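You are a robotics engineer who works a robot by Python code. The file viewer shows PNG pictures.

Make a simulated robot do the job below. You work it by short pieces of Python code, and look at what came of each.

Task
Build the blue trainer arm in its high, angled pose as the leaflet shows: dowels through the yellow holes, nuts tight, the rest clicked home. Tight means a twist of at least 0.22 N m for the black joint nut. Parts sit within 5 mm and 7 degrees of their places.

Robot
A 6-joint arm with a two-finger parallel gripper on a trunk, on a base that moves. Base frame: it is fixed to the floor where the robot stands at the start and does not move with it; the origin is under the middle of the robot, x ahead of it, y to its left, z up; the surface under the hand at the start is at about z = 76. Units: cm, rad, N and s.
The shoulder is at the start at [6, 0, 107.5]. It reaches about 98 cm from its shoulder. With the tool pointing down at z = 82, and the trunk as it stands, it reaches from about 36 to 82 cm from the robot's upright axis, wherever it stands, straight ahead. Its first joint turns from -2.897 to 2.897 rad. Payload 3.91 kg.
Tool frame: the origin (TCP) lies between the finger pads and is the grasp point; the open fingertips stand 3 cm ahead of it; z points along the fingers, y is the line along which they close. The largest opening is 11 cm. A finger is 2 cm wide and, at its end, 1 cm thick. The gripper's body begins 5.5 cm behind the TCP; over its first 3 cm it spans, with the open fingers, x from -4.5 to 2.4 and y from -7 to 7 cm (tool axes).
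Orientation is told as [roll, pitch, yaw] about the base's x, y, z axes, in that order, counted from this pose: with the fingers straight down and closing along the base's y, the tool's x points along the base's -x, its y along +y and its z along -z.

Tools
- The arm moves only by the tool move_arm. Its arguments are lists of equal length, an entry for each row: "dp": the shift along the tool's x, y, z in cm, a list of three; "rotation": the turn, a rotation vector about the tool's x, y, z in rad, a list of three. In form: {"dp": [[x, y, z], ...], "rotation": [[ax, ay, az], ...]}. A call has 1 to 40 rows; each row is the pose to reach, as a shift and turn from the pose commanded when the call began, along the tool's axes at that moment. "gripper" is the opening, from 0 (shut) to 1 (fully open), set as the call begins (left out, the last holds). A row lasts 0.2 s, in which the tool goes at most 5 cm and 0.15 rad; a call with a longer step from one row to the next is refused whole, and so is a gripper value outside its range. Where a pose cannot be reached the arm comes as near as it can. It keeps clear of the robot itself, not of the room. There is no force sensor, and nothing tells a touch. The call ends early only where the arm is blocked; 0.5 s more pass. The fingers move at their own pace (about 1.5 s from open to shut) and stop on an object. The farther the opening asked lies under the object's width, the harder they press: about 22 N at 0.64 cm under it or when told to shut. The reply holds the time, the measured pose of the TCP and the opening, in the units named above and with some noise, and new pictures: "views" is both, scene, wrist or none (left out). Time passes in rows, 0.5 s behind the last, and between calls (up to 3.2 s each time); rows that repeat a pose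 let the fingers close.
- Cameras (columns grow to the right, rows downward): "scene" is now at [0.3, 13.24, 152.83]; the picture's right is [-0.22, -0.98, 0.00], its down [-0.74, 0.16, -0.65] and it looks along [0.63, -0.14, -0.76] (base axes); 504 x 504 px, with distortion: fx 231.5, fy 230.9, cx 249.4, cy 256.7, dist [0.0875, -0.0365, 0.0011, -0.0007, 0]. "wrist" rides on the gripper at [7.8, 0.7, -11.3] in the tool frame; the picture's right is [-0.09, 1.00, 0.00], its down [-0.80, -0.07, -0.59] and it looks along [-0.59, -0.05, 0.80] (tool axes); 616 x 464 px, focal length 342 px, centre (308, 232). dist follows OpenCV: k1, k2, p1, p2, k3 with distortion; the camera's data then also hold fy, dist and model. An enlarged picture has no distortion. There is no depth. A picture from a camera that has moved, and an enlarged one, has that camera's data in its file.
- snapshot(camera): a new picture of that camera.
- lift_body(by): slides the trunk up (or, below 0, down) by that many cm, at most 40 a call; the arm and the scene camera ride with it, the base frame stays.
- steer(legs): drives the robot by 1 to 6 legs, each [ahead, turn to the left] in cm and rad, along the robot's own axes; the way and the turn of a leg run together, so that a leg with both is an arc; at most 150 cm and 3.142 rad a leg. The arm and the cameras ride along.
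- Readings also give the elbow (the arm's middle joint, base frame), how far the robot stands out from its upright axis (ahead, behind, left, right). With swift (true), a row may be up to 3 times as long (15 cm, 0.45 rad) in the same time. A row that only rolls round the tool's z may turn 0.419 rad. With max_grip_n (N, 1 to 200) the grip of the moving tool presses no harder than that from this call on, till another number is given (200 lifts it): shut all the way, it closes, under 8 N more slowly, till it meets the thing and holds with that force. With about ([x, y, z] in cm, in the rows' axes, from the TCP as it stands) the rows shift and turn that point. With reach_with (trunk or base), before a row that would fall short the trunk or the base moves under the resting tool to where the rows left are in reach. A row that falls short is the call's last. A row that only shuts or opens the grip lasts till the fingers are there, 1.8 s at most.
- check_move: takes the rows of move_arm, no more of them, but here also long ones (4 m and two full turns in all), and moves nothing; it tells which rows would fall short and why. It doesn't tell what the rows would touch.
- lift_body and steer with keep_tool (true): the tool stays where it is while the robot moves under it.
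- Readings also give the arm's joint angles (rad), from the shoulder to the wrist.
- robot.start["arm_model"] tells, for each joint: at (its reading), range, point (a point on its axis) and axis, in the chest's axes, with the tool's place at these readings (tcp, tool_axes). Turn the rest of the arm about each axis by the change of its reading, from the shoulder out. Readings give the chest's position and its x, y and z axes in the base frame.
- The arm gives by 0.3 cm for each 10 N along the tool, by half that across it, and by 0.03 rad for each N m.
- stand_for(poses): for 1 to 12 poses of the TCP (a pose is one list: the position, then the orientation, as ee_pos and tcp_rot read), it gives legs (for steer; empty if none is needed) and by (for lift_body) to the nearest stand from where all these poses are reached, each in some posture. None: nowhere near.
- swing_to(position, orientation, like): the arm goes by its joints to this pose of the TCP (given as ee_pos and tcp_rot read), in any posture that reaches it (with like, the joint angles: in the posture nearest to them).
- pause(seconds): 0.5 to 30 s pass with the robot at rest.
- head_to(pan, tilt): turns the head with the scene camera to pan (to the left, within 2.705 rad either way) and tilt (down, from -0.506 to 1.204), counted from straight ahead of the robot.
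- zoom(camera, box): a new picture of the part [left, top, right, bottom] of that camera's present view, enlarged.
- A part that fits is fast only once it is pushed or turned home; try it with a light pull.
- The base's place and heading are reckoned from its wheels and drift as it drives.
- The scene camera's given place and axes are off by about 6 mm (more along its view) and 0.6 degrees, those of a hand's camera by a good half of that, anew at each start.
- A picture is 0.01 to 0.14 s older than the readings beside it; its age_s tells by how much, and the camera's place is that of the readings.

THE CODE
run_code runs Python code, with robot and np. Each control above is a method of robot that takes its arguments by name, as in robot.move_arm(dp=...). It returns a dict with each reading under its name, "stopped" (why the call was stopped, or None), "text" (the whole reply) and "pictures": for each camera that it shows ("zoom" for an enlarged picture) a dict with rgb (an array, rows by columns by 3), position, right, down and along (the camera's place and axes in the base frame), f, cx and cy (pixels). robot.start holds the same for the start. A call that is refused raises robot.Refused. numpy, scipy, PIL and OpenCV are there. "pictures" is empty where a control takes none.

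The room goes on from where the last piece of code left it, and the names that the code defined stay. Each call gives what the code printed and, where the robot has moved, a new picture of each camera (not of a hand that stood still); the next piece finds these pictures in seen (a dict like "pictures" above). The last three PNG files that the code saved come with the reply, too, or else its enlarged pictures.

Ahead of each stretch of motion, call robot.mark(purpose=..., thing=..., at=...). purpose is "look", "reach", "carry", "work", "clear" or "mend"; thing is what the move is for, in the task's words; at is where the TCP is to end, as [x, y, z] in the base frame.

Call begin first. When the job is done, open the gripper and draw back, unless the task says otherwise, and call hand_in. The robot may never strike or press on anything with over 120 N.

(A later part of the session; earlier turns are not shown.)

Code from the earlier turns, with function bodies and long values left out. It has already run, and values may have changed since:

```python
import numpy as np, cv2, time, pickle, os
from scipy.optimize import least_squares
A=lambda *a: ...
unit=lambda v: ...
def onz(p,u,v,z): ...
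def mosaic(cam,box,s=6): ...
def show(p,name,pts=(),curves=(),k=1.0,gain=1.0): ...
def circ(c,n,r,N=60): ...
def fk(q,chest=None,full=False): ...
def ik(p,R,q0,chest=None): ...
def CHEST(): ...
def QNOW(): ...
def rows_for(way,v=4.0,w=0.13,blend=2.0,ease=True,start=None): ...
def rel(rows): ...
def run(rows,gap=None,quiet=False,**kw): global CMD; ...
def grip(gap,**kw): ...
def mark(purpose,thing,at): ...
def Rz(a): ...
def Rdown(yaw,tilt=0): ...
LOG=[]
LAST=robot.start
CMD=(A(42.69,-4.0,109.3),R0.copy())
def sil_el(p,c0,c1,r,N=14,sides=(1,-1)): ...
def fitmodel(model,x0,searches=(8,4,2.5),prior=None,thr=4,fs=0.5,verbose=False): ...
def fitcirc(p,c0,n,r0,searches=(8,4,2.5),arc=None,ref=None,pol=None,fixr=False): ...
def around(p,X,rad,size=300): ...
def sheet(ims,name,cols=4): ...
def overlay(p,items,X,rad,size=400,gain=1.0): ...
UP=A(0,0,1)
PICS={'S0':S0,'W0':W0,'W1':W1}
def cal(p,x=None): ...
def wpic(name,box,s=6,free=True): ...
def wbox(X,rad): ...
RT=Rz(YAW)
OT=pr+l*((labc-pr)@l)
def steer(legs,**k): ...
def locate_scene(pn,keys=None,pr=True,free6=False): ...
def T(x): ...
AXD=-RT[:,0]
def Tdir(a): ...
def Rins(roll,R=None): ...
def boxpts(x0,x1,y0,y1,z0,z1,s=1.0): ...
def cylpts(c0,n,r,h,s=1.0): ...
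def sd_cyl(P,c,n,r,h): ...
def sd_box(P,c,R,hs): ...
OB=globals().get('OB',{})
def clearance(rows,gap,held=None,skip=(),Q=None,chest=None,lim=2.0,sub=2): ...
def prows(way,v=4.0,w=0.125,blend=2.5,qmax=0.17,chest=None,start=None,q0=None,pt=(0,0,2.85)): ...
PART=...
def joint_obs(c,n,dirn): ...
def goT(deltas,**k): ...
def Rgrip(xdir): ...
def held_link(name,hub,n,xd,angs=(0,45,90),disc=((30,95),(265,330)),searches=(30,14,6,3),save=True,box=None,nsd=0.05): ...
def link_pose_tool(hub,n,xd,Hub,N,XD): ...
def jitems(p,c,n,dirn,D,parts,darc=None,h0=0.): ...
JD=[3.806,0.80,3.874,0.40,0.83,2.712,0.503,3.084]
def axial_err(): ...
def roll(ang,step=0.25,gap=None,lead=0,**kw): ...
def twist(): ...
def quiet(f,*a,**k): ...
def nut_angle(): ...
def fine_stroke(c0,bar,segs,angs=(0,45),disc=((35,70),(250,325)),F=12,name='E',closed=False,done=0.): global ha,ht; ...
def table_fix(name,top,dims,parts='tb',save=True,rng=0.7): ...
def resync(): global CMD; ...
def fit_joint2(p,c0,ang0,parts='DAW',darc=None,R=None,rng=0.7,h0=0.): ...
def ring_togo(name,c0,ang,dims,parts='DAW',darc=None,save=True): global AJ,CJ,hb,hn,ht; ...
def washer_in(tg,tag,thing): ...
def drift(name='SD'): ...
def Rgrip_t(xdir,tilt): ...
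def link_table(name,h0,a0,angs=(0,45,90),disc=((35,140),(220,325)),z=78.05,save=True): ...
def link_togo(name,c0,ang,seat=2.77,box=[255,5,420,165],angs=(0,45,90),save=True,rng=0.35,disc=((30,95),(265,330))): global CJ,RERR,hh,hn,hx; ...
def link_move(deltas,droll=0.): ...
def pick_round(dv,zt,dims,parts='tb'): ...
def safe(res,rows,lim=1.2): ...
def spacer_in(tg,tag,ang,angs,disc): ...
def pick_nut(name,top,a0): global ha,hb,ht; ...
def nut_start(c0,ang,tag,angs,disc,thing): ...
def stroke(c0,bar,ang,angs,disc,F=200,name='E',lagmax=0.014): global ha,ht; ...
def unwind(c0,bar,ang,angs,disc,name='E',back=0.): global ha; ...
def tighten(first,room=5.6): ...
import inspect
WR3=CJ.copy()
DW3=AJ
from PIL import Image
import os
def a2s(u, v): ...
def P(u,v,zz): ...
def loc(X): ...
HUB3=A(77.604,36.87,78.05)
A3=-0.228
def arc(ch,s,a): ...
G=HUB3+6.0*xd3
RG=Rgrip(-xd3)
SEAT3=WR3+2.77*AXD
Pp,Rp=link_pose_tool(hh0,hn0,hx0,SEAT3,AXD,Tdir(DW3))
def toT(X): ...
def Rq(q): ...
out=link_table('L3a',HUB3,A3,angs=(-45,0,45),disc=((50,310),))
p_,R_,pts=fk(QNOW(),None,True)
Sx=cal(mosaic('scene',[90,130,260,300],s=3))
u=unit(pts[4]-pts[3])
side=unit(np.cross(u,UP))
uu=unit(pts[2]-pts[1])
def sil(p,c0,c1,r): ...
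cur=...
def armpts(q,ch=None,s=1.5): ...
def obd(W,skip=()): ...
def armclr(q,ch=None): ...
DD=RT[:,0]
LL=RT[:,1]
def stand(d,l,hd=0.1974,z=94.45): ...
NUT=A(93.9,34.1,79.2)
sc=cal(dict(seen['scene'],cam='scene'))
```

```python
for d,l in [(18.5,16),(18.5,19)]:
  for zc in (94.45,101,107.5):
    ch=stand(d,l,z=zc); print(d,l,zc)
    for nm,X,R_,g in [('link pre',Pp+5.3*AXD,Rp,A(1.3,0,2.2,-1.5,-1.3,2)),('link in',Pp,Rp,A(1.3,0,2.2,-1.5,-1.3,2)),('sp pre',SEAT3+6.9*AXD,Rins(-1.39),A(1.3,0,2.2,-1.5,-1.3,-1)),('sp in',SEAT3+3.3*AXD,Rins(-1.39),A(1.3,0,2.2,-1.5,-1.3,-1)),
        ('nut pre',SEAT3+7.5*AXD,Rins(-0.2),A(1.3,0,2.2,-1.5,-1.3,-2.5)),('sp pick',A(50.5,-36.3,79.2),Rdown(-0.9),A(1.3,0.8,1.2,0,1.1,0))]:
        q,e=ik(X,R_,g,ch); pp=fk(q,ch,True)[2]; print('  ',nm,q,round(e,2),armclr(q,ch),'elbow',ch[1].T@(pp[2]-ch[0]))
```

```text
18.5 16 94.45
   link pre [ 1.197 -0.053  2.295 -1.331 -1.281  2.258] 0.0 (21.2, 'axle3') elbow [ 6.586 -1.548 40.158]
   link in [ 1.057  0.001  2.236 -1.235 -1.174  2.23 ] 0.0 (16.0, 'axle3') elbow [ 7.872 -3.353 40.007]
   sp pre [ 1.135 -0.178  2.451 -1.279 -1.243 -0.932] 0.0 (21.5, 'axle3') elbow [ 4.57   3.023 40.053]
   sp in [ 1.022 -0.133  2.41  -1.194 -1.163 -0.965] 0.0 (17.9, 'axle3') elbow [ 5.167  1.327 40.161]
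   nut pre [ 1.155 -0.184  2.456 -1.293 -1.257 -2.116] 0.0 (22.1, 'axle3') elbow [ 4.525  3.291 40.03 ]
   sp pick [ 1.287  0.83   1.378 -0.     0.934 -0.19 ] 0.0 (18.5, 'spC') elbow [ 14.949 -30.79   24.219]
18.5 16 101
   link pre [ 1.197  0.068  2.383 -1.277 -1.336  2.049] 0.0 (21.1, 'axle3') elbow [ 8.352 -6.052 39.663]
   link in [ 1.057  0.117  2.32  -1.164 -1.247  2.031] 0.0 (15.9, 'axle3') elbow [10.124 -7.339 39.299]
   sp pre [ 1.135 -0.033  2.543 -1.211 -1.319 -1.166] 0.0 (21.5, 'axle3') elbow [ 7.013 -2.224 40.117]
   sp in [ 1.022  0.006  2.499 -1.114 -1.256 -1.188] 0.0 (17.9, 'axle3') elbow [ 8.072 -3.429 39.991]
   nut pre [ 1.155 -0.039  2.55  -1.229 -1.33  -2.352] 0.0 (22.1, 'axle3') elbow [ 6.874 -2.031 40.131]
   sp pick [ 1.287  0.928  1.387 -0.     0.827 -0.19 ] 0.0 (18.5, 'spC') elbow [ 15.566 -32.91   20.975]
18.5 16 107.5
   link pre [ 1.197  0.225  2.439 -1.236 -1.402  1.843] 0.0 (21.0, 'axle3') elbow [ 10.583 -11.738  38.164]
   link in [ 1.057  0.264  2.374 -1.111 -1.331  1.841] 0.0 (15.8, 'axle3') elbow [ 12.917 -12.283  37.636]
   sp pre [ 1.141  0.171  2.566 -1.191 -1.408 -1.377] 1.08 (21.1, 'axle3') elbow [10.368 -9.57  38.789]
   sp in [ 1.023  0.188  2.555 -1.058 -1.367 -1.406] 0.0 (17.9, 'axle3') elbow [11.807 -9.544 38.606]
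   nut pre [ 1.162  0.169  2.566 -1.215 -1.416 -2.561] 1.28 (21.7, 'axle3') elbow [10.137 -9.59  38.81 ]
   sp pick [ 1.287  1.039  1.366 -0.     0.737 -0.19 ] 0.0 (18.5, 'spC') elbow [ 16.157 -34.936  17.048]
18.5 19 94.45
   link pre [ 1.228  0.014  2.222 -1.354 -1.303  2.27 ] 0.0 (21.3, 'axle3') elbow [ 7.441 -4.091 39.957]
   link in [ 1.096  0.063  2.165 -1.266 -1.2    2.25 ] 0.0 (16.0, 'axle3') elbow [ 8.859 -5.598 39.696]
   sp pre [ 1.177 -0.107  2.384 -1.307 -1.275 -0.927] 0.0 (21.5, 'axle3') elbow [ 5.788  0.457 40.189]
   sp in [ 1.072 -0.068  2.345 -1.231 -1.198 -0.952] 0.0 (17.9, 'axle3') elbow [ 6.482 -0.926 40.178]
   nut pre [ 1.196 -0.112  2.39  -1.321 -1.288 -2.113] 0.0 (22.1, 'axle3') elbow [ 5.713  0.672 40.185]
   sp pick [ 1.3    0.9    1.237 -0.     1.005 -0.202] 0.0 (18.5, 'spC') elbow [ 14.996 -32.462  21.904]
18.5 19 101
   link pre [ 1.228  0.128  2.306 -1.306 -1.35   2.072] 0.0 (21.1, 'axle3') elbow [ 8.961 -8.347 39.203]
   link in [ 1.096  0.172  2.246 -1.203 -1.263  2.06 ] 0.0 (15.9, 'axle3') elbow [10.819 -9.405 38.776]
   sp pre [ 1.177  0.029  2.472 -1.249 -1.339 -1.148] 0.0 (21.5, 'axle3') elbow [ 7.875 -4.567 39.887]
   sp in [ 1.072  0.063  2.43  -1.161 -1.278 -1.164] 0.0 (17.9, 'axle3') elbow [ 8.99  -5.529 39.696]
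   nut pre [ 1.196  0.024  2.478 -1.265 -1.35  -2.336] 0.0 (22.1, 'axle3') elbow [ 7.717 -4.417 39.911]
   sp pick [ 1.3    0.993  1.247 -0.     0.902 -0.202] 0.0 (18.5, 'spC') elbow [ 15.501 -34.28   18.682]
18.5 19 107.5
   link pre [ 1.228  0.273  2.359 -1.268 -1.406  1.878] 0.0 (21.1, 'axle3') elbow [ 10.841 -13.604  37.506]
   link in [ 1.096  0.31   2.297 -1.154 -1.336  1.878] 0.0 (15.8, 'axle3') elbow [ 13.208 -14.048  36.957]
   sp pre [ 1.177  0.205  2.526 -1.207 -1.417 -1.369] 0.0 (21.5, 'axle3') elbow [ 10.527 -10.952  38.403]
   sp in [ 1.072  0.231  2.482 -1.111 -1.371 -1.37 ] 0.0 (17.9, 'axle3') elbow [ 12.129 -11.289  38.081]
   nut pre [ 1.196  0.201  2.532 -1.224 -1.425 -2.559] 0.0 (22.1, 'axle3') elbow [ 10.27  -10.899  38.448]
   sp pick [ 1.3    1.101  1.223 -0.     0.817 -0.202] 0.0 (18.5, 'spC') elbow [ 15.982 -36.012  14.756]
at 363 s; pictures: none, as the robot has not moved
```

```python
def basepose():
    x,y,h=LAST['robot x, y, heading']; return A(x,y,0),Rz(h)
def dl(ch): return ch[0]@DD,ch[0]@LL,np.arctan2(ch[1][1,0],ch[1][0,0])-0.1974
b0=basepose(); print(dl(b0))
def endp(x,b=b0):
    th,s2=x; c=arc(b,5.0,th-dl(b)[2]); c=arc(c,s2,0); return arc(c,8*th,-th)
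sol=least_squares(lambda x:A(dl(endp(x))[:2])-A(18,20),[1.3,12]).x; print(sol)
th,s2=sol; legs=[[5.0,float(th-dl(b0)[2])],[float(s2),0.0]]
c=b0; q=QNOW()
for s,a in legs+[[8*th,-th]]:
    for i in range(4):
        c=arc(c,s/4,a/4); ch=(c[0]+A(0,0,94.45),c[1]); q,e=ik(*CMD,q,ch); d_,l_,h_=dl(c)
        print(np.round([d_,l_,h_],2),q,round(e,2),armclr(q,ch),'deck',round(37.6-d_-max(16.5*np.cos(h_)+12.4*np.sin(h_),16.5*np.cos(h_)-17.2*np.sin(h_)),1))
D_before=drift('SD5')
mark('reach','hand link',CMD[0]); r=steer(legs,keep_tool=True); print(r['text'][:600]); print(dl(basepose()))
```

```text
(np.float64(3.6104860995164554), np.float64(-0.6609766449720078), np.float64(-0.19039999999999999))
[ 1.342 12.338]
[ 4.85 -0.66  0.19] [-0.088  1.006  0.829  0.     1.306  0.706] 0.0 (7.4, 'L2') deck 14.2
[ 6.   -0.19  0.58] [ 0.328  0.969  0.903 -0.     1.27   0.673] 0.0 (8.2, 'L2') deck 11.0
[6.9  0.67 0.96] [ 0.747  0.972  0.896 -0.     1.273  0.637] 0.0 (8.6, 'L2') deck 11.1
[7.41 1.8  1.34] [ 1.163  1.018  0.805 -0.     1.318  0.605] 0.0 (8.7, 'L2') deck 14.4
[8.11 4.81 1.34] [ 1.202  0.971  0.898 -0.     1.272  0.565] 0.0 (9.5, 'L2') deck 13.7
[8.81 7.81 1.34] [ 1.243  0.933  0.972 -0.     1.236  0.524] 0.0 (10.2, 'L1') deck 13.0
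[ 9.51 10.81  1.34] [ 1.285  0.902  1.033 -0.     1.207  0.482] 0.0 (10.7, 'L1') deck 12.3
[10.21 13.82  1.34] [ 1.328  0.877  1.082 -0.     1.183  0.439] 0.0 (11.0, 'L1') deck 11.6
[11.24 16.28  1.01] [ 1.017  0.794  1.24  -0.     1.107  0.414] 0.0 (11.0, 'L1') deck 7.1
[13.03 18.27  0.67] [ 0.693  0.711  1.396 -0.     1.034  0.403] 0.0 (11.1, 'L1') deck 3.9
[15.37 19.55  0.34] [ 0.351  0.634  1.538 -0.     0.97   0.41 ] 0.0 (11.0, 'L1') deck 2.6
[18. 20. -0.] [-0.011  0.569  1.655  0.     0.918  0.436] 0.0 (11.0, 'L1') deck 3.1
stand shift [-0.092  0.243] 0.39 0.72
t 379.0 pos [74.18, 37.54, 86.15] err(tool) [0.96  1.393 0.   ] rot [ 0.001 -0.001 -0.018] gap 8.96 q [ 1.325  0.726  1.372 -0.002  1.042  0.464] 
[12.87, 15.77, 1.579]
t: 379.0
ee_pos: [74.18, 37.54, 86.15]
tcp_rot: [-0.001, -0.001, -0.21]
finger_gap: 8.96
joint angles: [1.325, 0.726, 0.0, 1.372, -0.002, 1.042, 0.464]
elbow: [41.1, 29.15, 122.01]
trunk travel left (down, up): [-37.1, 23.9]
robot x, y, heading: [12.87, 15.77, 1.579]
stands out: [27.5, 26.0, 26.3, 66.5]
chest position: [12.9, 15.64, 94.57]
chest axes: [[-0.0083, 1.0, -0.0001], [-1.0, -0.0083, 0.0], [0.0, 0.0001, 1.0]]
head pan, tilt: [-0.218, 0.862]
(np.float64(15.713058666075435), np.float64(12.939458541858373), np.float64(1.3816))
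at 379 s; pictures: scene, wrist, 1615_zoom.png, 1616_zoom.png
```

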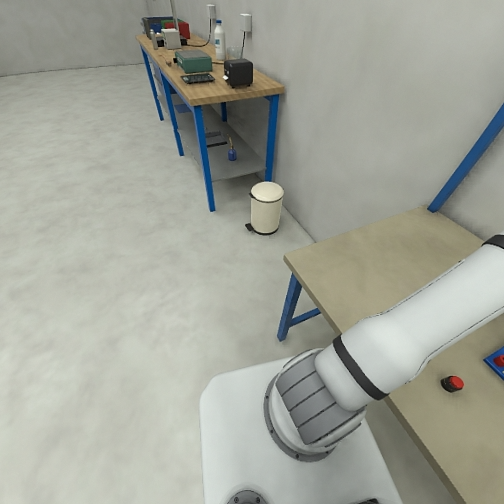

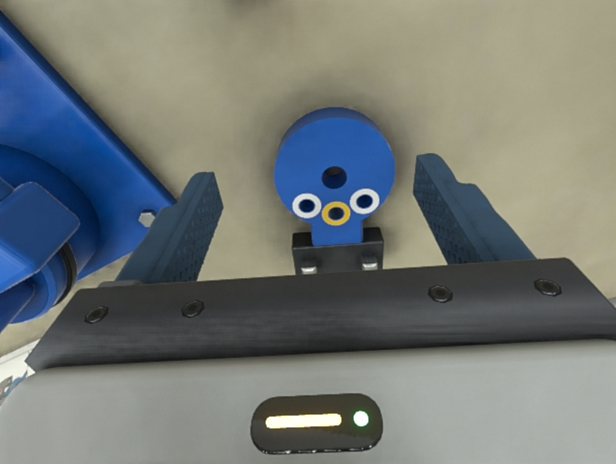

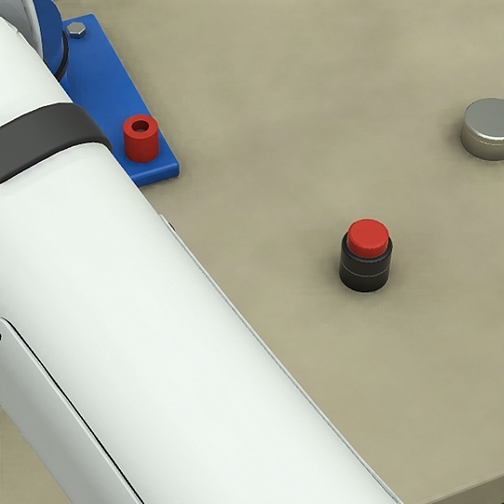

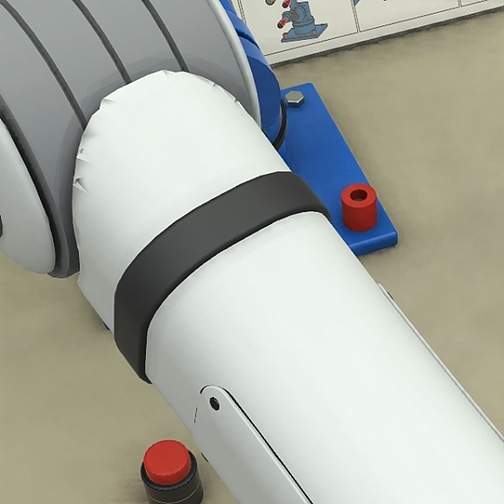

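```python
Sy=cal(mosaic('scene',[180,240,504,504],s=3)); PICS['S15']=Sy
Image.fromarray(Sy['rgb']).save('a.png'); print(Sy['rgb'].shape)
fl=sorted(os.listdir('pics')); print(len(fl),[f for f in fl if 'scene' in f][-8:])
print(LAST['chest position'],LAST['robot x, y, heading'])
```

```text
(799, 976, 3)
3014 ['834_scene.json', '834_scene.png', '861_scene.json', '861_scene.png', '876_scene.json', '876_scene.png', '996_scene.json', '996_scene.png']
[12.9, 15.64, 94.57] [12.87, 15.77, 1.579]
at 379 s; pictures: a.png
```

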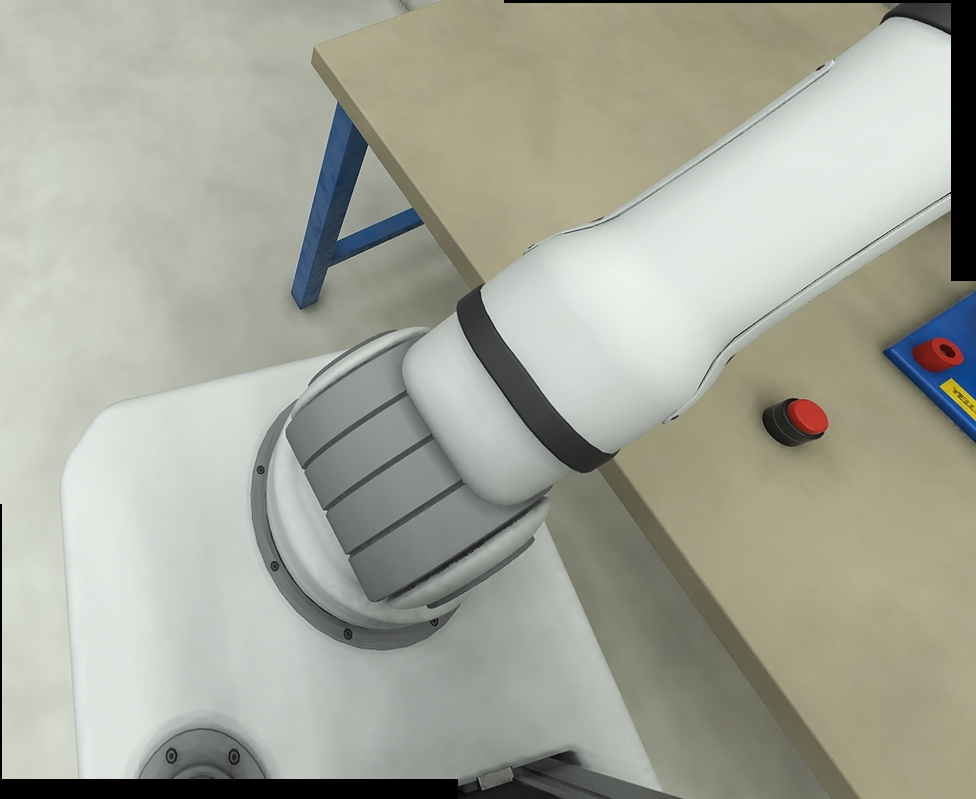

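```python
b=basepose(); 
E=[onz(Sy,u,v,76.05) for u,v in [(314,48),(616,460),(851,787)]]
print([(round(e@DD,2),round(e@LL,1)) for e in E])
e0,e1=E[1],E[2]; t_=unit(E[0]-E[2]); n_=np.cross(t_,UP); print('edge dist',(e0-b[0])@n_,(e1-b[0])@n_,'normal ang',np.arctan2(n_[1],n_[0]))
for zz in (76,78.4): print(zz,[(b[1].T@(onz(Sy,u,v,zz)-b[0]))[:2].round(1).tolist() for u,v in [(546,527),(661,790),(330,352),(108,405),(64,470),(78,770)]])
print(onz(Sy,807,414,80.1), toT(onz(Sy,945,349,79.4)))
print(robot.stand_for(poses=[[93.9,35.5,79.2,0,0,0.2]]))
```

```text
[(np.float64(36.04), np.float64(61.5)), (np.float64(37.48), np.float64(13.6)), (np.float64(37.81), np.float64(-6.2))]
edge dist 21.777884410734682 21.587114421049076 normal ang 0.22353520629088908
76 [[1.9, -13.5], [-12.3, -13.5], [17.4, -1.6], [17.2, 17.9], [13.2, 21.9], [-3.8, 22.3]]
78.4 [[1.8, -12.5], [-11.8, -12.5], [16.8, -1.0], [16.5, 17.7], [12.7, 21.5], [-3.6, 21.9]]
[48.244 20.304 80.1  ] [-0.31   9.425  2.103]
{'stopped': None, 'text': 'legs: [[0.0, 1.25], [-23.72, 0.0], [0.0, -1.773]]\nby: -10.0', 'legs': [[0.0, 1.25], [-23.72, 0.0], [0.0, -1.773]], 'by': -10.0, 'pictures': {}}
at 379 s; pictures: scene, wrist
```

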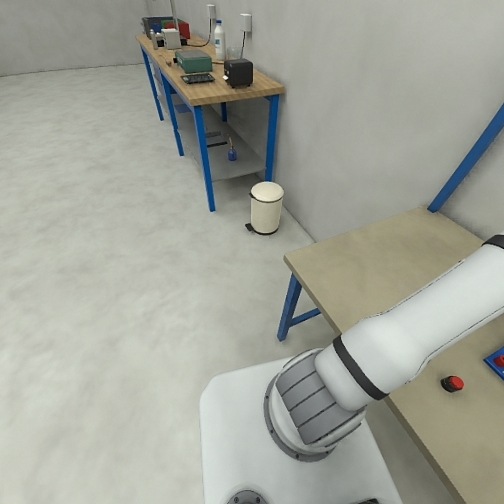

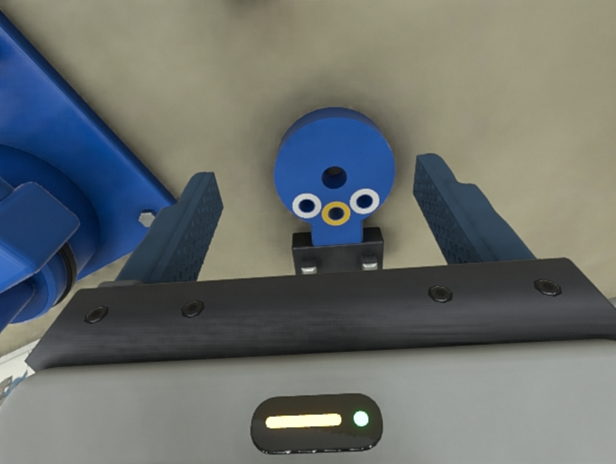

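```python
mark('reach','hand link',LAST['ee_pos'])
r=steer([[0.0,0.41]],keep_tool=True); print(dl(basepose()))
if not r['stopped']:
    r=steer([[6.3,0.0]],keep_tool=True); print(dl(basepose()))
Sy=cal(mosaic('scene',[180,240,504,504],s=3)); Image.fromarray(Sy['rgb']).save('a.png')
```

```text
t 383.3 pos [74.21, 37.51, 86.19] err(tool) [ 0.924  1.371 -0.04 ] rot [-0.003 -0.001 -0.019] gap 8.96 q [1.73  0.796 1.239 0.003 1.105 0.457] 
[12.55, 15.35, 1.983]
(np.float64(15.316897762460194), np.float64(12.590378982951302), np.float64(1.7856))
t 385.1 pos [74.15, 37.5, 86.2] err(tool) [ 0.98   1.347 -0.05 ] rot [-0.003 -0.001 -0.021] gap 8.96 q [1.824 0.831 1.171 0.003 1.138 0.365] 
[10.23, 21.67, 1.983]
(np.float64(14.28152482694953), np.float64(19.242657005133783), np.float64(1.7856))
at 385 s; pictures: scene, wrist, a.png
```

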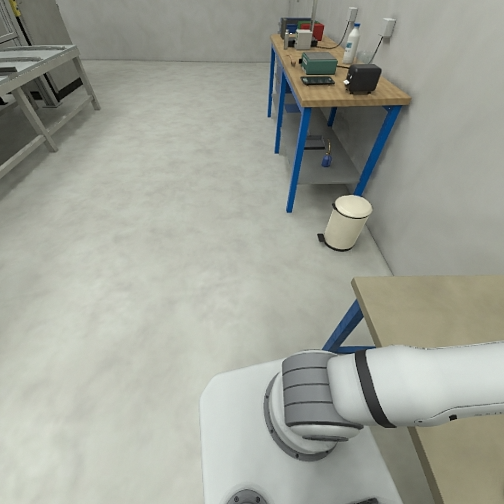

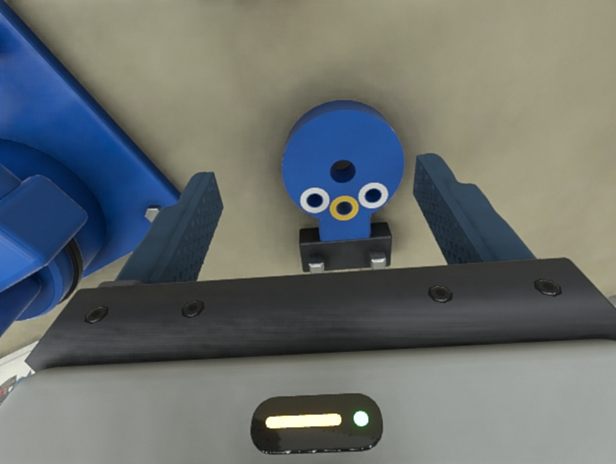

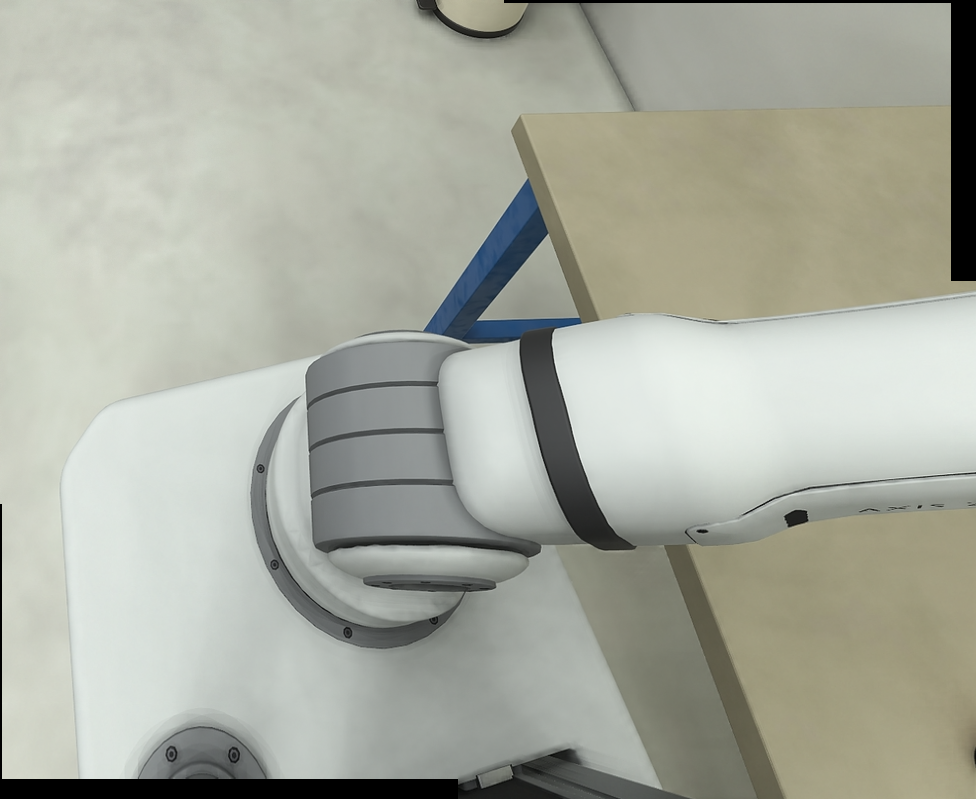

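```python
b=basepose(); 
E=[onz(Sy,u,v,76.05) for u,v in [(521,116),(688,546),(783,790)]]
e0,e1=E[1],E[2]; t_=unit(E[0]-E[2]); n_=np.cross(t_,UP); print('edge dist',(e0-b[0])@n_,(e1-b[0])@n_,'normal ang',np.arctan2(n_[1],n_[0]))
print(LAST['chest position'],LAST['robot x, y, heading'],LAST['stands out'])
for l_,p_,R_ in LOG[-400:]:
    pass
prev=None
for l_,p_,R_ in LOG:
    cur=l_.get('robot x, y, heading')
    if cur is not None and (prev is None or np.linalg.norm(A(cur)-prev)>0.25): print(l_['t'],cur,l_['chest position']); prev=A(cur)
```

```text
edge dist 22.87484407098869 22.88614762696861 normal ang 0.23124151169793866
[9.98, 21.31, 94.59] [10.23, 21.67, 1.983] [26.0, 26.0, 26.3, 70.4]
2.4 [-0.04, 0.34, 0.004] [0.08, 0.03, 107.55]
40.9 [9.58, 0.07, -0.002] [9.26, 0.05, 107.48]
48.6 [-0.58, -0.22, 0.004] [-0.64, 0.06, 94.57]
53.9 [-0.89, -0.23, 0.002] [-0.67, 0.03, 94.47]
220.1 [4.19, 0.16, -0.0] [4.13, -0.04, 94.48]
224.9 [-1.37, -0.05, 0.004] [-1.07, -0.07, 94.55]
245.7 [15.7, 0.23, 0.002] [15.34, -0.0, 94.62]
253.4 [-0.53, 0.05, 0.005] [-0.57, -0.04, 94.56]
343.6 [3.65, 0.06, 0.007] [3.49, -0.09, 94.59]
379.0 [12.87, 15.77, 1.579] [12.9, 15.64, 94.57]
383.3 [12.55, 15.35, 1.983] [12.56, 15.45, 94.55]
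385.1 [10.23, 21.67, 1.983] [9.98, 21.31, 94.59]
at 385 s; pictures: none, as the robot has not moved
```

```python
r=steer([[0.0,-1.74]],keep_tool=True); print(dl(CHEST()),r['stopped'])
Sy=cal(mosaic('scene',[100,90,420,400],s=3)); PICS['S16']=Sy; Image.fromarray(Sy['rgb']).save('a.png')
```

```text
t 399.5 pos [74.4, 36.85, 86.12] err(tool) [0.59  0.771 0.03 ] rot [-0.004 -0.002 -0.005] gap 8.96 q [0.051 0.649 1.511 0.002 0.976 0.41 ] 
[9.21, 23.8, 0.243]
(np.float64(14.024659523869545), np.float64(21.83335579427806), np.float64(0.041878991644015595)) None
at 400 s; pictures: scene, wrist, a.png
```

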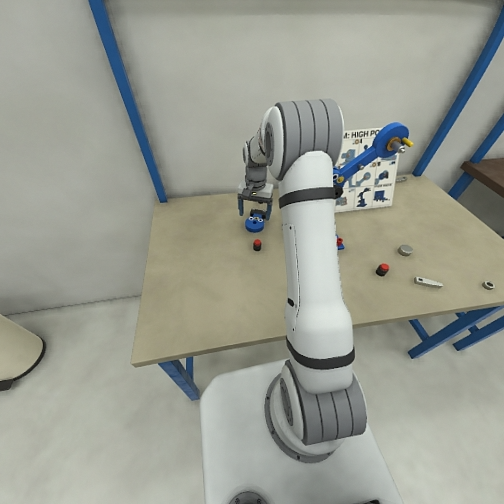

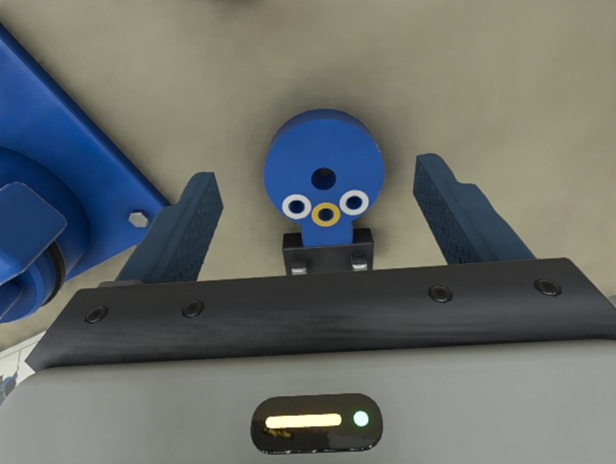

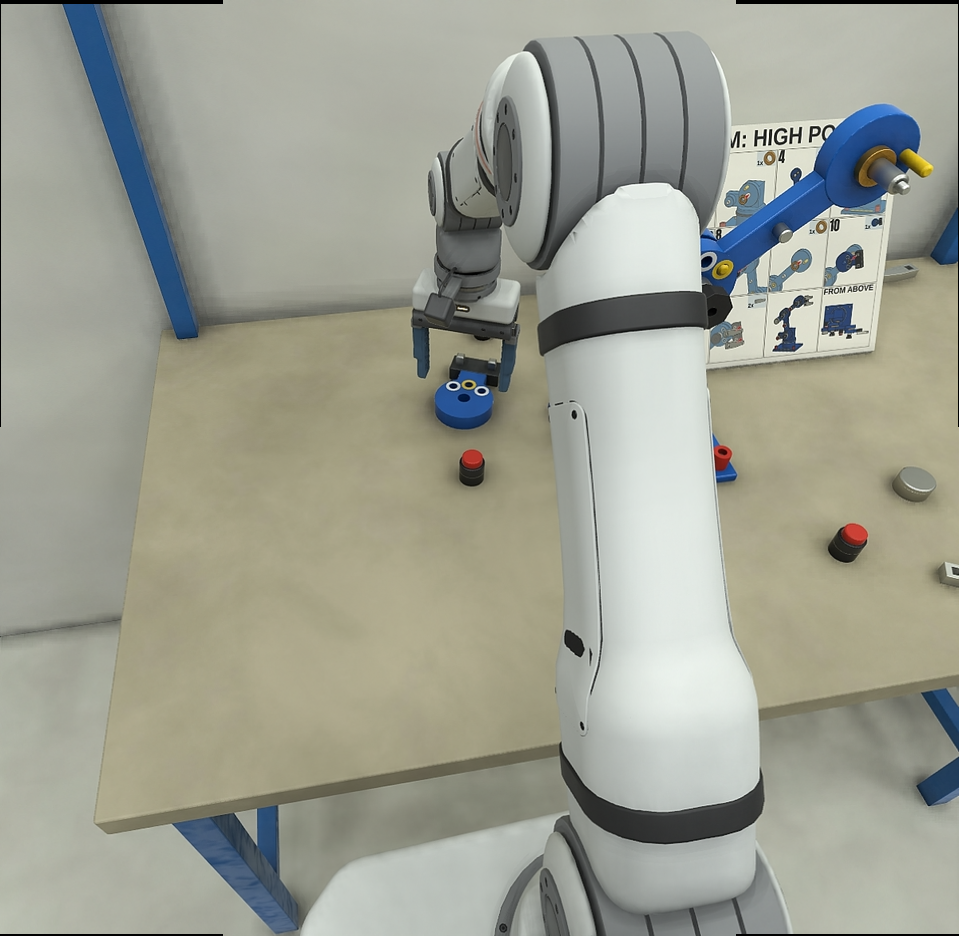

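```python
ch=CHEST()
E=[onz(Sy,u,v,76.05) for u,v in [(95,822),(556,743),(955,667)]]
t_=unit(E[0]-E[2]); n_=np.cross(t_,UP); print('edge dist',[(e-ch[0])@n_ for e in E],'normal ang',np.arctan2(n_[1],n_[0]),'heading',dl(ch)[2]+0.1974)
for nm,uv,zz,old in [('hub',(464,398),78.05,HUB3),('motC',(471,457),80.1,(65.3,35.25)),('motA',(854,531),80.1,(55.3,-5.7)),('cw',(915,478),78.0,(65.06,-17.04))]:
    print(nm,onz(Sy,*uv,zz),old)
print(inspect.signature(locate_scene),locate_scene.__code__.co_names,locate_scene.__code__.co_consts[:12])
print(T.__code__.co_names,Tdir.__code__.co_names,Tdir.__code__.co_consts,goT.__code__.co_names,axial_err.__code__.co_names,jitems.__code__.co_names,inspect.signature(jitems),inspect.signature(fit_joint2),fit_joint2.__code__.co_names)
```

```text
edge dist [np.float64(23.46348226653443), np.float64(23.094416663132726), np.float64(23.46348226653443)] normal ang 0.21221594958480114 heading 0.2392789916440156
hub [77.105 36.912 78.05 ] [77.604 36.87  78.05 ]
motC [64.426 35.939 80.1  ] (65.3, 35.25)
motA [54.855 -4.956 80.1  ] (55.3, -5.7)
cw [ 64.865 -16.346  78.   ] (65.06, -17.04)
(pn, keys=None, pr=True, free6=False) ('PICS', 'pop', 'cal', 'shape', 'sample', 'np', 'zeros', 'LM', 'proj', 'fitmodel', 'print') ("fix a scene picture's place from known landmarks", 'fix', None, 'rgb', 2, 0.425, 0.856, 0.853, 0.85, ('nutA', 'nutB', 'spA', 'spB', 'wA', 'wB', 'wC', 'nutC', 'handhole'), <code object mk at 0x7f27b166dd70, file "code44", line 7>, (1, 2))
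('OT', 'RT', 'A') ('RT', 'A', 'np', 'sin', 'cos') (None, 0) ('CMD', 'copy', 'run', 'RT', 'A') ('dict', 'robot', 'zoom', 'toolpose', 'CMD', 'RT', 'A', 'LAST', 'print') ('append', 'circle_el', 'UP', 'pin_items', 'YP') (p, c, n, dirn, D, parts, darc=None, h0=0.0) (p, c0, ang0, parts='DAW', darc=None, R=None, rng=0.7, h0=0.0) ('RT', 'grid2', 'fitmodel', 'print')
at 400 s; pictures: none, as the robot has not moved
```

```python
resync()
mark('reach','hand link',CMD[0]+CHEST()[1]@A(3.6,0,0)); r=steer([[3.6,0.0]]); resync(); print(dl(CHEST()))
out=link_table('L3b',A(77.105,36.912,78.05),A3+0.01,angs=(-45,0,45),disc=((50,310),)); print(out)
Sy=cal(mosaic('scene',[220,110,460,300],s=6)); PICS['S17']=Sy; Image.fromarray(Sy['rgb']).save('a.png')
```

```text
resync [-0.408  1.017 -0.023] [ 2.705 -5.337  5.734]
t 400.7 pos [78.03, 37.34, 86.18] err(tool) [-0.147 -0.147  0.1  ] rot [ 0.002  0.001 -0.003] gap 8.96 q [0.051 0.651 1.511 0.002 0.976 0.408] 
 base [12.88, 25.05, 0.231] chest [12.94, 25.0, 94.64]
resync [ 0.019 -0.103 -0.134] [-1.556  0.949  1.577]
(np.float64(17.59201460954661), np.float64(21.976456083215478), np.float64(0.03714923630290182))
L3b tool-cmd [0.106 0.05  0.034] [ 0.044 -0.641  1.419]
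L3b [76.995 36.899 78.03  -0.226] 0.69 0.96
(array([76.995, 36.899, 78.03 , -0.226]), array([77.846, 37.485, 86.112]))
at 401 s; pictures: scene, wrist, z1.png, a.png
```

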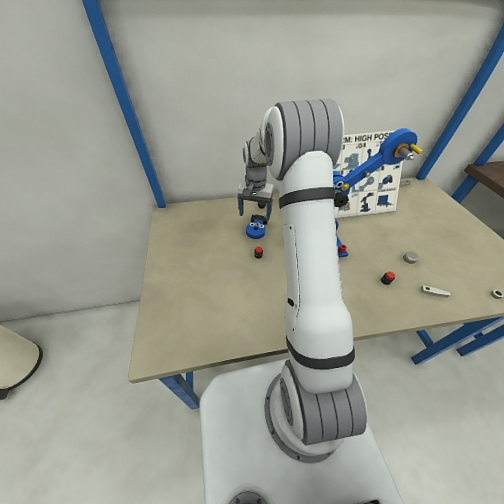

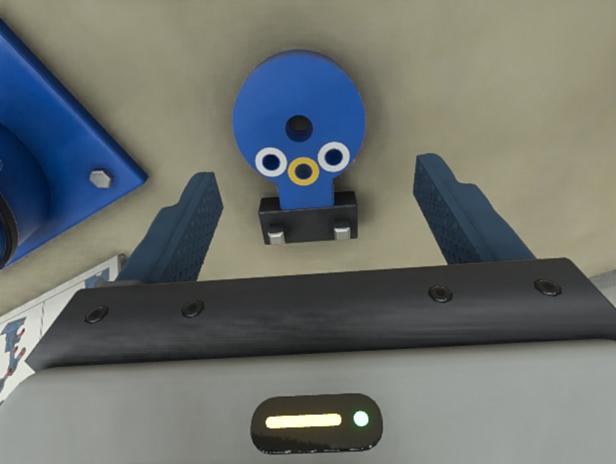

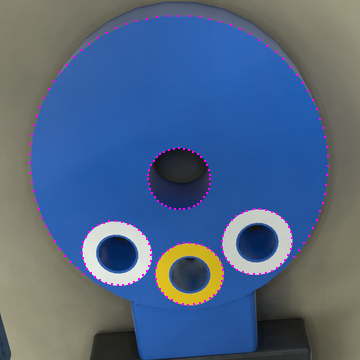

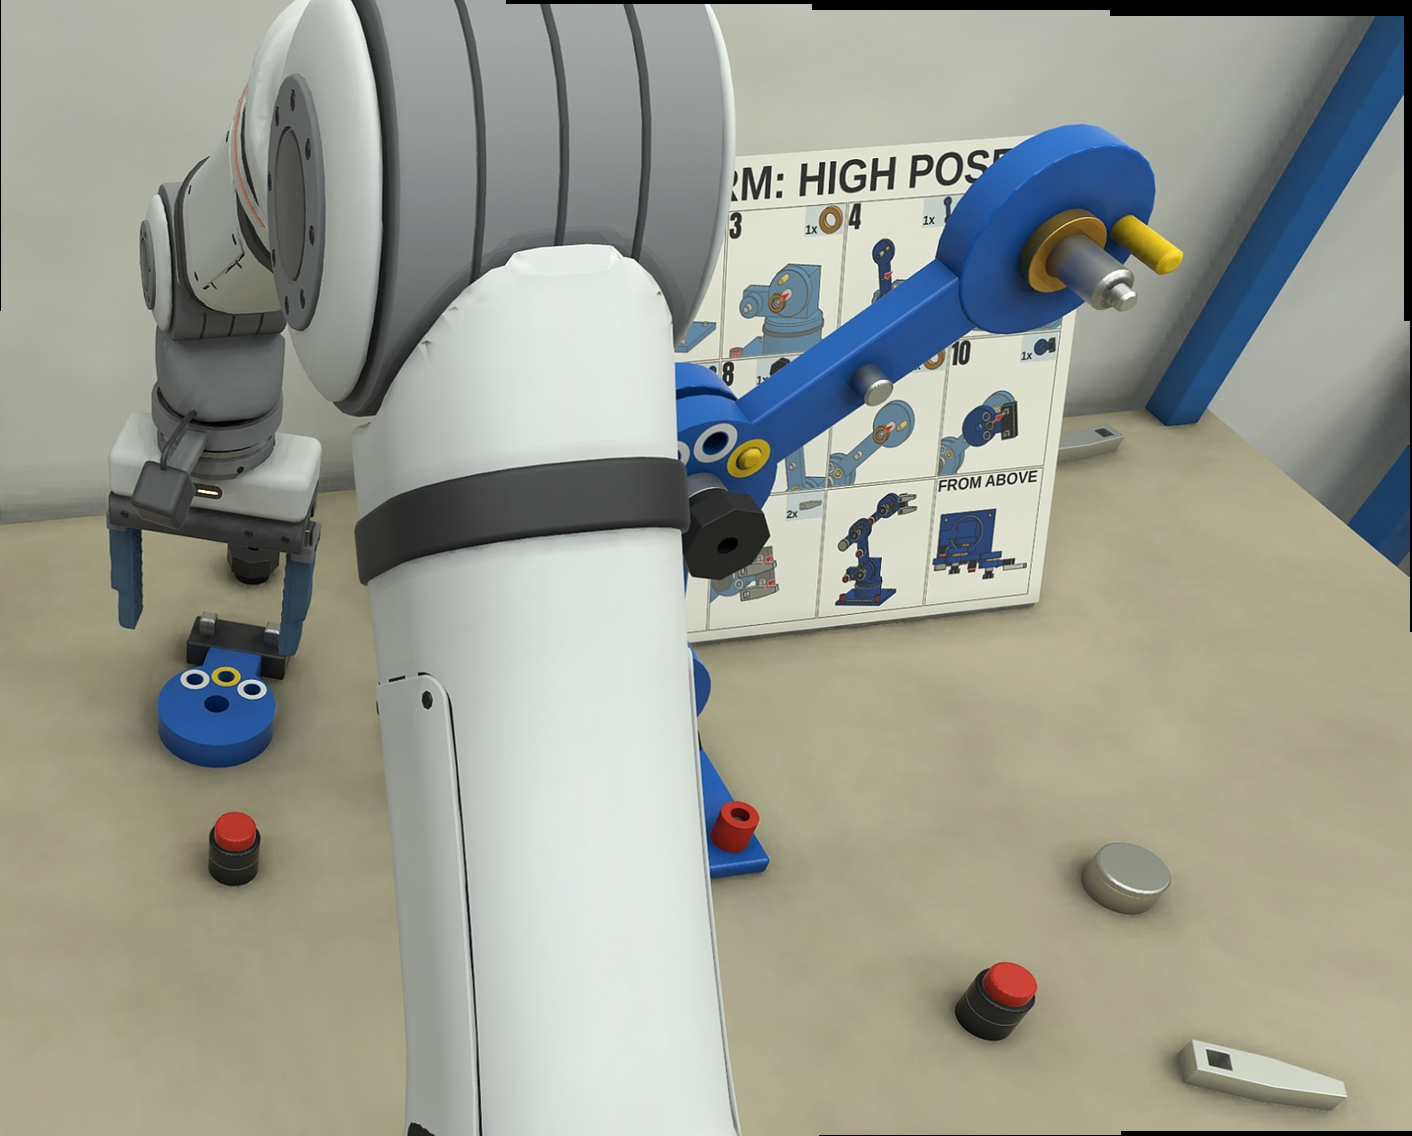

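```python
def topfit(p,c,r,rng=0.9):
    best=None
    for dx in (-0.5,0,0.5):
        for dy in (-0.5,0,0.5):
            try: cc,rr,inf=fitcirc(p,A(c)+A(dx,dy,0),UP,r,searches=(6,3,2),fixr=True)
            except Exception: continue
            sc_=inf['inl']*np.mean([e[1].mean() for e in inf['E']])-0.1*inf['rms']
            if best is None or sc_>best[0]: best=(sc_,cc,inf['rms'],inf['inl'])
    return best
S12=cal(PICS['S12']); S17=PICS['S17']
print('fix' in PICS['S12'])
now={'hub':onz(S17,216,703,78.05),'motA':onz(S17,1012,983,80.1),'cw':onz(S17,1131,869,78.0),'red':onz(S17,738,813,79.43),'motC':onz(S17,236,827,80.1)}
rad={'hub':0.8,'motA':1.2,'cw':2.0,'red':1.05,'motC':1.2}
ims=[];PA=[];PB=[]
for k_,c in now.items():
    b1=topfit(S17,c,rad[k_]); b0_=topfit(S12,c+A(0.35,-0.3,0),rad[k_]); print(k_,b0_[1:],b1[1:],b1[1]-b0_[1]); PA.append(b0_[1]);PB.append(b1[1])
    ims+=[show(around(p,b[1],2.6,240),None,curves=[circ(b[1],UP,rad[k_])]) for p,b in ((S12,b0_),(S17,b1))]
sheet(ims,'a.png',cols=4)
```

```text
False
hub (array([77.835, 36.606, 78.05 ]), 0.1, 1.0) (array([77.091, 36.895, 78.05 ]), 0.13, 1.0) [-0.744  0.288  0.   ]
motA (array([55.143, -5.658, 80.1  ]), 0.46, 0.93) (array([54.784, -5.128, 80.1  ]), 0.6, 0.97) [-0.359  0.53   0.   ]
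cw (array([ 65.145, -17.081,  78.   ]), 0.39, 0.96) (array([ 64.754, -16.635,  78.   ]), 0.3, 0.96) [-0.392  0.446  0.   ]
red (array([67.471,  5.73 , 79.43 ]), 0.41, 0.96) (array([66.925,  6.096, 79.43 ]), 0.39, 0.97) [-0.546  0.366  0.   ]
motC (array([65.095, 35.331, 80.1  ]), 0.38, 0.96) (array([64.472, 35.767, 80.1  ]), 0.54, 0.96) [-0.623  0.435  0.   ]
at 401 s; pictures: a.png
```

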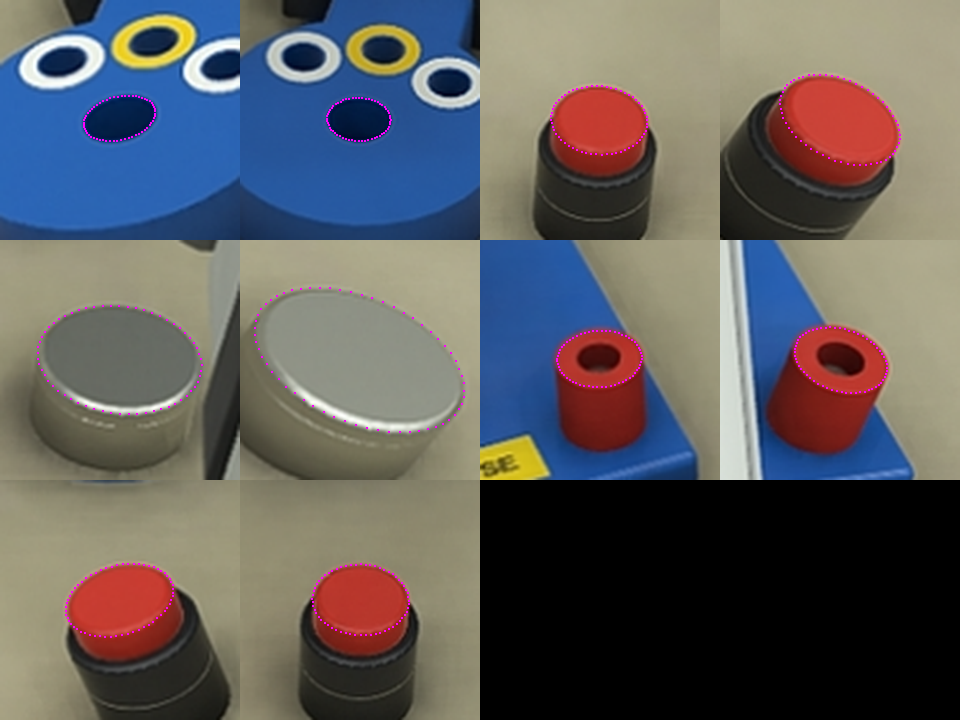

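```python
def reframe(PA,PB,th=None):
    global OT,RT,AXD,DD,LL,OB,PART
    PA=np.array(PA)[:,:2];PB=np.array(PB)[:,:2]; a=PA-PA.mean(0); b=PB-PB.mean(0)
    t=np.arctan2((a[:,0]*b[:,1]-a[:,1]*b[:,0]).sum(),(a*b).sum()) if th is None else th
    Rr=Rz(t); tt=A(*PB.mean(0),0)-Rr@A(*PA.mean(0),0); F=lambda X:Rr@A(X)+tt
    print('turn %.4f'%t,'shift at stand',F(OT)-OT)
    OT=F(OT); RT=Rr@RT; AXD=-RT[:,0]; DD=RT[:,0]; LL=RT[:,1]
    for k_ in OB: OB[k_]=[(e[0],F(e[1]),Rr@e[2])+tuple(e[3:]) for e in OB[k_]]
    for k_ in PART: PART[k_]=F(A(*PART[k_][:2],0))[:2]
    return F
WRT=toT(WR3-A(-0.14,0.245,0)); print('wrist disc in T',WRT)
F=reframe(PA,PB); WR3=T(WRT); print(WR3)
p=S17
def mj(x): 
    return jitems(p,WR3+RT@A(0,x[0],x[1]),AXD,Tdir(DW3),JD,'DW',(-110,110))
try:
    x,inf=fitmodel(mj,[0,0],(8,4,2.5)); print(x,inf['rms'],inf['inl']); overlay(p,mj(x),WR3,4.5,500).save('a.png')
except Exception as e: print('err',e)
h3=A(76.995,36.899,78.05); a3=-0.226; xd3=A(np.cos(a3),np.sin(a3),0); yd3=np.cross(UP,xd3)
pw=cal(wpic('L3c',wbox(h3+7*xd3,3.6),free=False))
for nm,zz in (('blk',78.05),):
    cur=[np.array([h3+x_*xd3+y_*yd3 for x_,y_ in zip(np.linspace(a[0],b[0],30),np.linspace(a[1],b[1],30))]) for a,b in [((5.5,-3.38),(5.5,3.38)),((8.4,-3.38),(8.4,3.38)),((5.5,-3.38),(8.4,-3.38)),((5.5,3.38),(8.4,3.38))]]
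show(pw,'b.png',curves=cur,gain=1.8)
```

```text
wrist disc in T [-0.978 -9.076 36.196]
turn 0.0044 shift at stand [-0.542  0.412  0.   ]
[ 66.274   4.532 113.493]
[-0.417 -0.013] 0.62 0.85
L3c tool-cmd [0.106 0.05  0.034] [ 0.044 -0.641  1.419]
at 401 s; pictures: a.png, b.png
```

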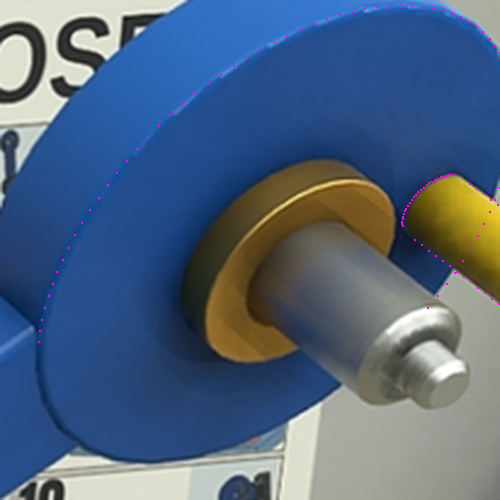

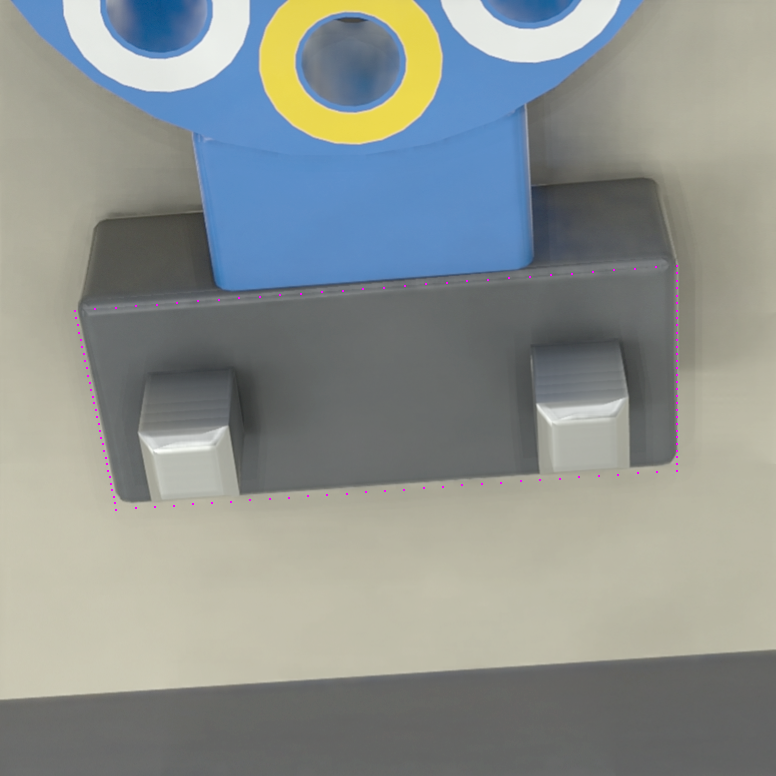

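```python
G=h3+6.05*xd3; G[2]=79.15; RG=Rgrip(-xd3)
rows=rows_for([(G+3.2*UP-0.4*xd3,RG,2.5),(G,RG,1.3)])
res=clearance(rows,9.0,skip=('table','handlink'),lim=3)
mark('reach','hand link',G); run(rows); r=grip(0.0)
hh,hn,hx=held_link('L3d',RG.T@(h3-G),RG.T@UP,RG.T@xd3,angs=(-45,0,45),disc=((35,95),(265,325))); print(hh,hn,hx)
```

```text
clear: all > 3
t 402.3 pos [82.9, 35.39, 79.1] err(tool) [-0.043 -0.147  0.05 ] rot [-0.001  0.001  0.002] gap 8.96 q [0.094 0.85  1.342 0.002 0.948 0.365] 
t 404.0 pos [82.79, 35.54, 79.12] err(tool) [ 0.098 -0.026  0.03 ] rot [-0.001  0.001  0.   ] gap 6.75 q [0.094 0.848 1.346 0.002 0.948 0.365] 
L3d tool-cmd [ 0.151 -0.007 -0.088] [-1.26  -2.37   1.154]
L3d hub [ 6.064 -0.053  1.128] n [ 0.013 -0.007 -1.   ] x [-1.     0.01  -0.013] 0.67 0.81 sd [0.003 0.005 0.014 0.004 0.005 0.002]
[ 6.064 -0.053  1.128] [ 0.013 -0.007 -1.   ] [-1.     0.01  -0.013]
at 404 s; pictures: scene, wrist, z1.png
```

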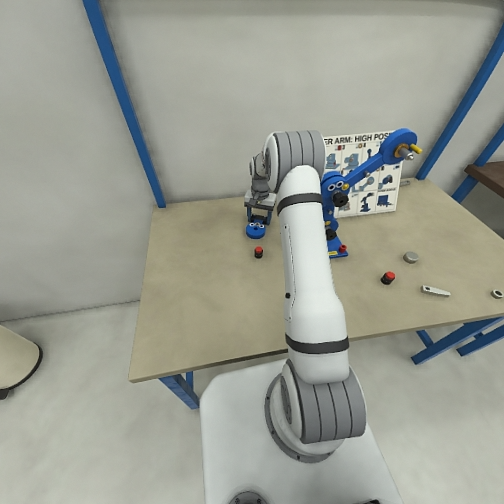

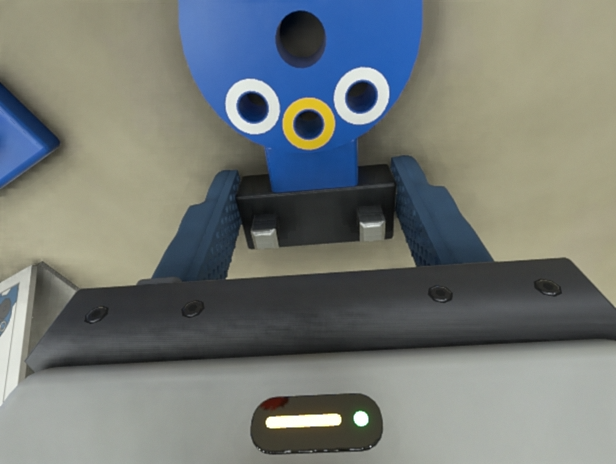

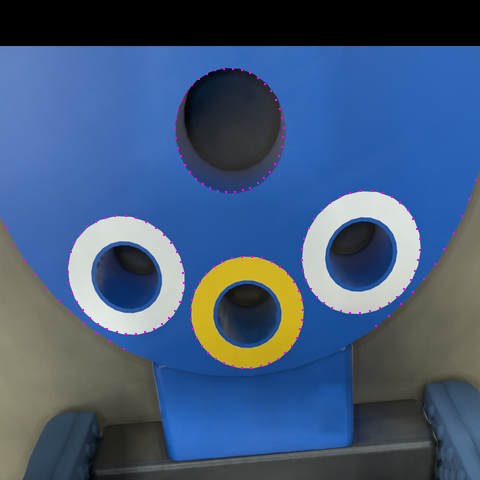

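```python
def hl_pts(hub,n,xd):
    Rl=np.array([xd,np.cross(n,xd),n]).T
    return hub+np.vstack([cylpts((0,0,-2),UP,3.8,2.0),boxpts(3,8.35,-1.75,1.75,-2,0),boxpts(5.45,8.35,-3.38,3.38,-2,0)])@Rl.T
def armchk(Q,ch=None):
    o=[armclr(q,ch)+(i,) for i,q in enumerate(Q)]; print('arm',min(o)); return min(o)[0]
OB.pop('handlink',None)
WR3=WR3+RT@A(-0.15,-0.3,0); OB['axle3']=joint_obs(WR3,AXD,Tdir(DW3)); SEAT3=WR3+2.77*AXD
PLACE,Rp=link_pose_tool(hh,hn,hx,SEAT3,AXD,Tdir(DW3)); pre=PLACE+5.6*AXD
qe,e=ik(pre,Rp,A(1.25,0,2.2,1.77,1.3,-0.87)); print(qe,e)
q1=A(0.15,0.3,1.9,0.15,0.85,0.25); q2=A(0.8,0.0,2.3,1.15,0.85,-0.45)
way=[(CMD[0]+A(-1.5,0,4.5),CMD[1],None,2.5),(T((-4,22,16)),Rq(q1),q1),(T((-14.5,5,30)),Rq(q2),q2),(pre+3*AXD+1.5*LL,Rp,qe),(pre,Rp,qe,2.0)]
rows,Q=prows(way); HP=hl_pts(hh,hn,hx)
res=clearance(rows[2:],6.75,HP,lim=5); armchk(Q); print(robot.check_move(**rel(rows))['text'][:300])
print(np.array([toT(p+2.85*R[:,2]) for p,R in rows]).round(1).tolist()); print(Q[::4])
```

```text
[ 1.29   0.097  2.124  1.75   1.326 -0.837] 9.298619249692659e-14
rows 28 q end [ 1.29   0.097  2.124  1.75   1.326 -0.837] q4max 2.31 j6 0.81..1.36 
clear: [(2.3, 'held', 'motC', 2), (2.7, 'body', 'L2', 6), (3.0, 'held', 'axle3', 25), (3.6, 'body', 'stack2', 10), (3.6, 'held', 'table', 0), (3.9, 'finger', 'table', 0), (4.1, 'held', 'stack2', 14), (4.3, 'held', 'L2', 12), (4.4, 'wrist', 'L2', 5), (4.7, 'finger', 'axle3', 20)]
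arm (8.3, 'L1', 6)
every row is in reach
[[21.3, 18.0, -0.5], [20.9, 18.1, 0.8], [19.6, 18.3, 2.7], [17.2, 18.8, 4.5], [13.9, 19.3, 6.0], [10.4, 19.9, 7.5], [6.8, 20.5, 8.9], [3.4, 21.1, 10.3], [-0.0, 21.6, 11.7], [-2.8, 21.3, 13.3], [-4.8, 20.0, 15.1], [-6.0, 18.0, 17.1], [-7.1, 15.9, 19.0], [-8.2, 13.9, 20.8], [-9.3, 11.9, 22.6], [-10.3, 10.0, 24.4], [-11.4, 8.0, 26.1], [-12.0, 5.9, 27.7], [-12.3, 3.4, 29.2], [-12.1, 0.7, 30.5], [-11.8, -2.2, 31.8], [-11.5, -5.1, 33.2], [-11.2, -8.0, 34.6], [-10.9, -10.9, 35.9], [-10.1, -13.1, 36.8], [-9.0, -14.6, 37.2], [-8.1, -15.1, 37.2], [-7.7, -15.3, 37.2]]
[[ 0.093  0.84   1.349  0.     0.953  0.368]
 [ 0.09   0.591  1.622  0.039  0.939  0.354]
 [ 0.09   0.184  2.09   0.131  0.813  0.314]
 [ 0.422 -0.102  2.245  0.454  0.923  0.073]
 [ 0.902 -0.255  2.301  0.829  1.102 -0.214]
 [ 1.247 -0.169  2.28   1.251  1.245 -0.517]
 [ 1.338  0.037  2.184  1.68   1.355 -0.811]]
at 404 s; pictures: scene, wrist
```

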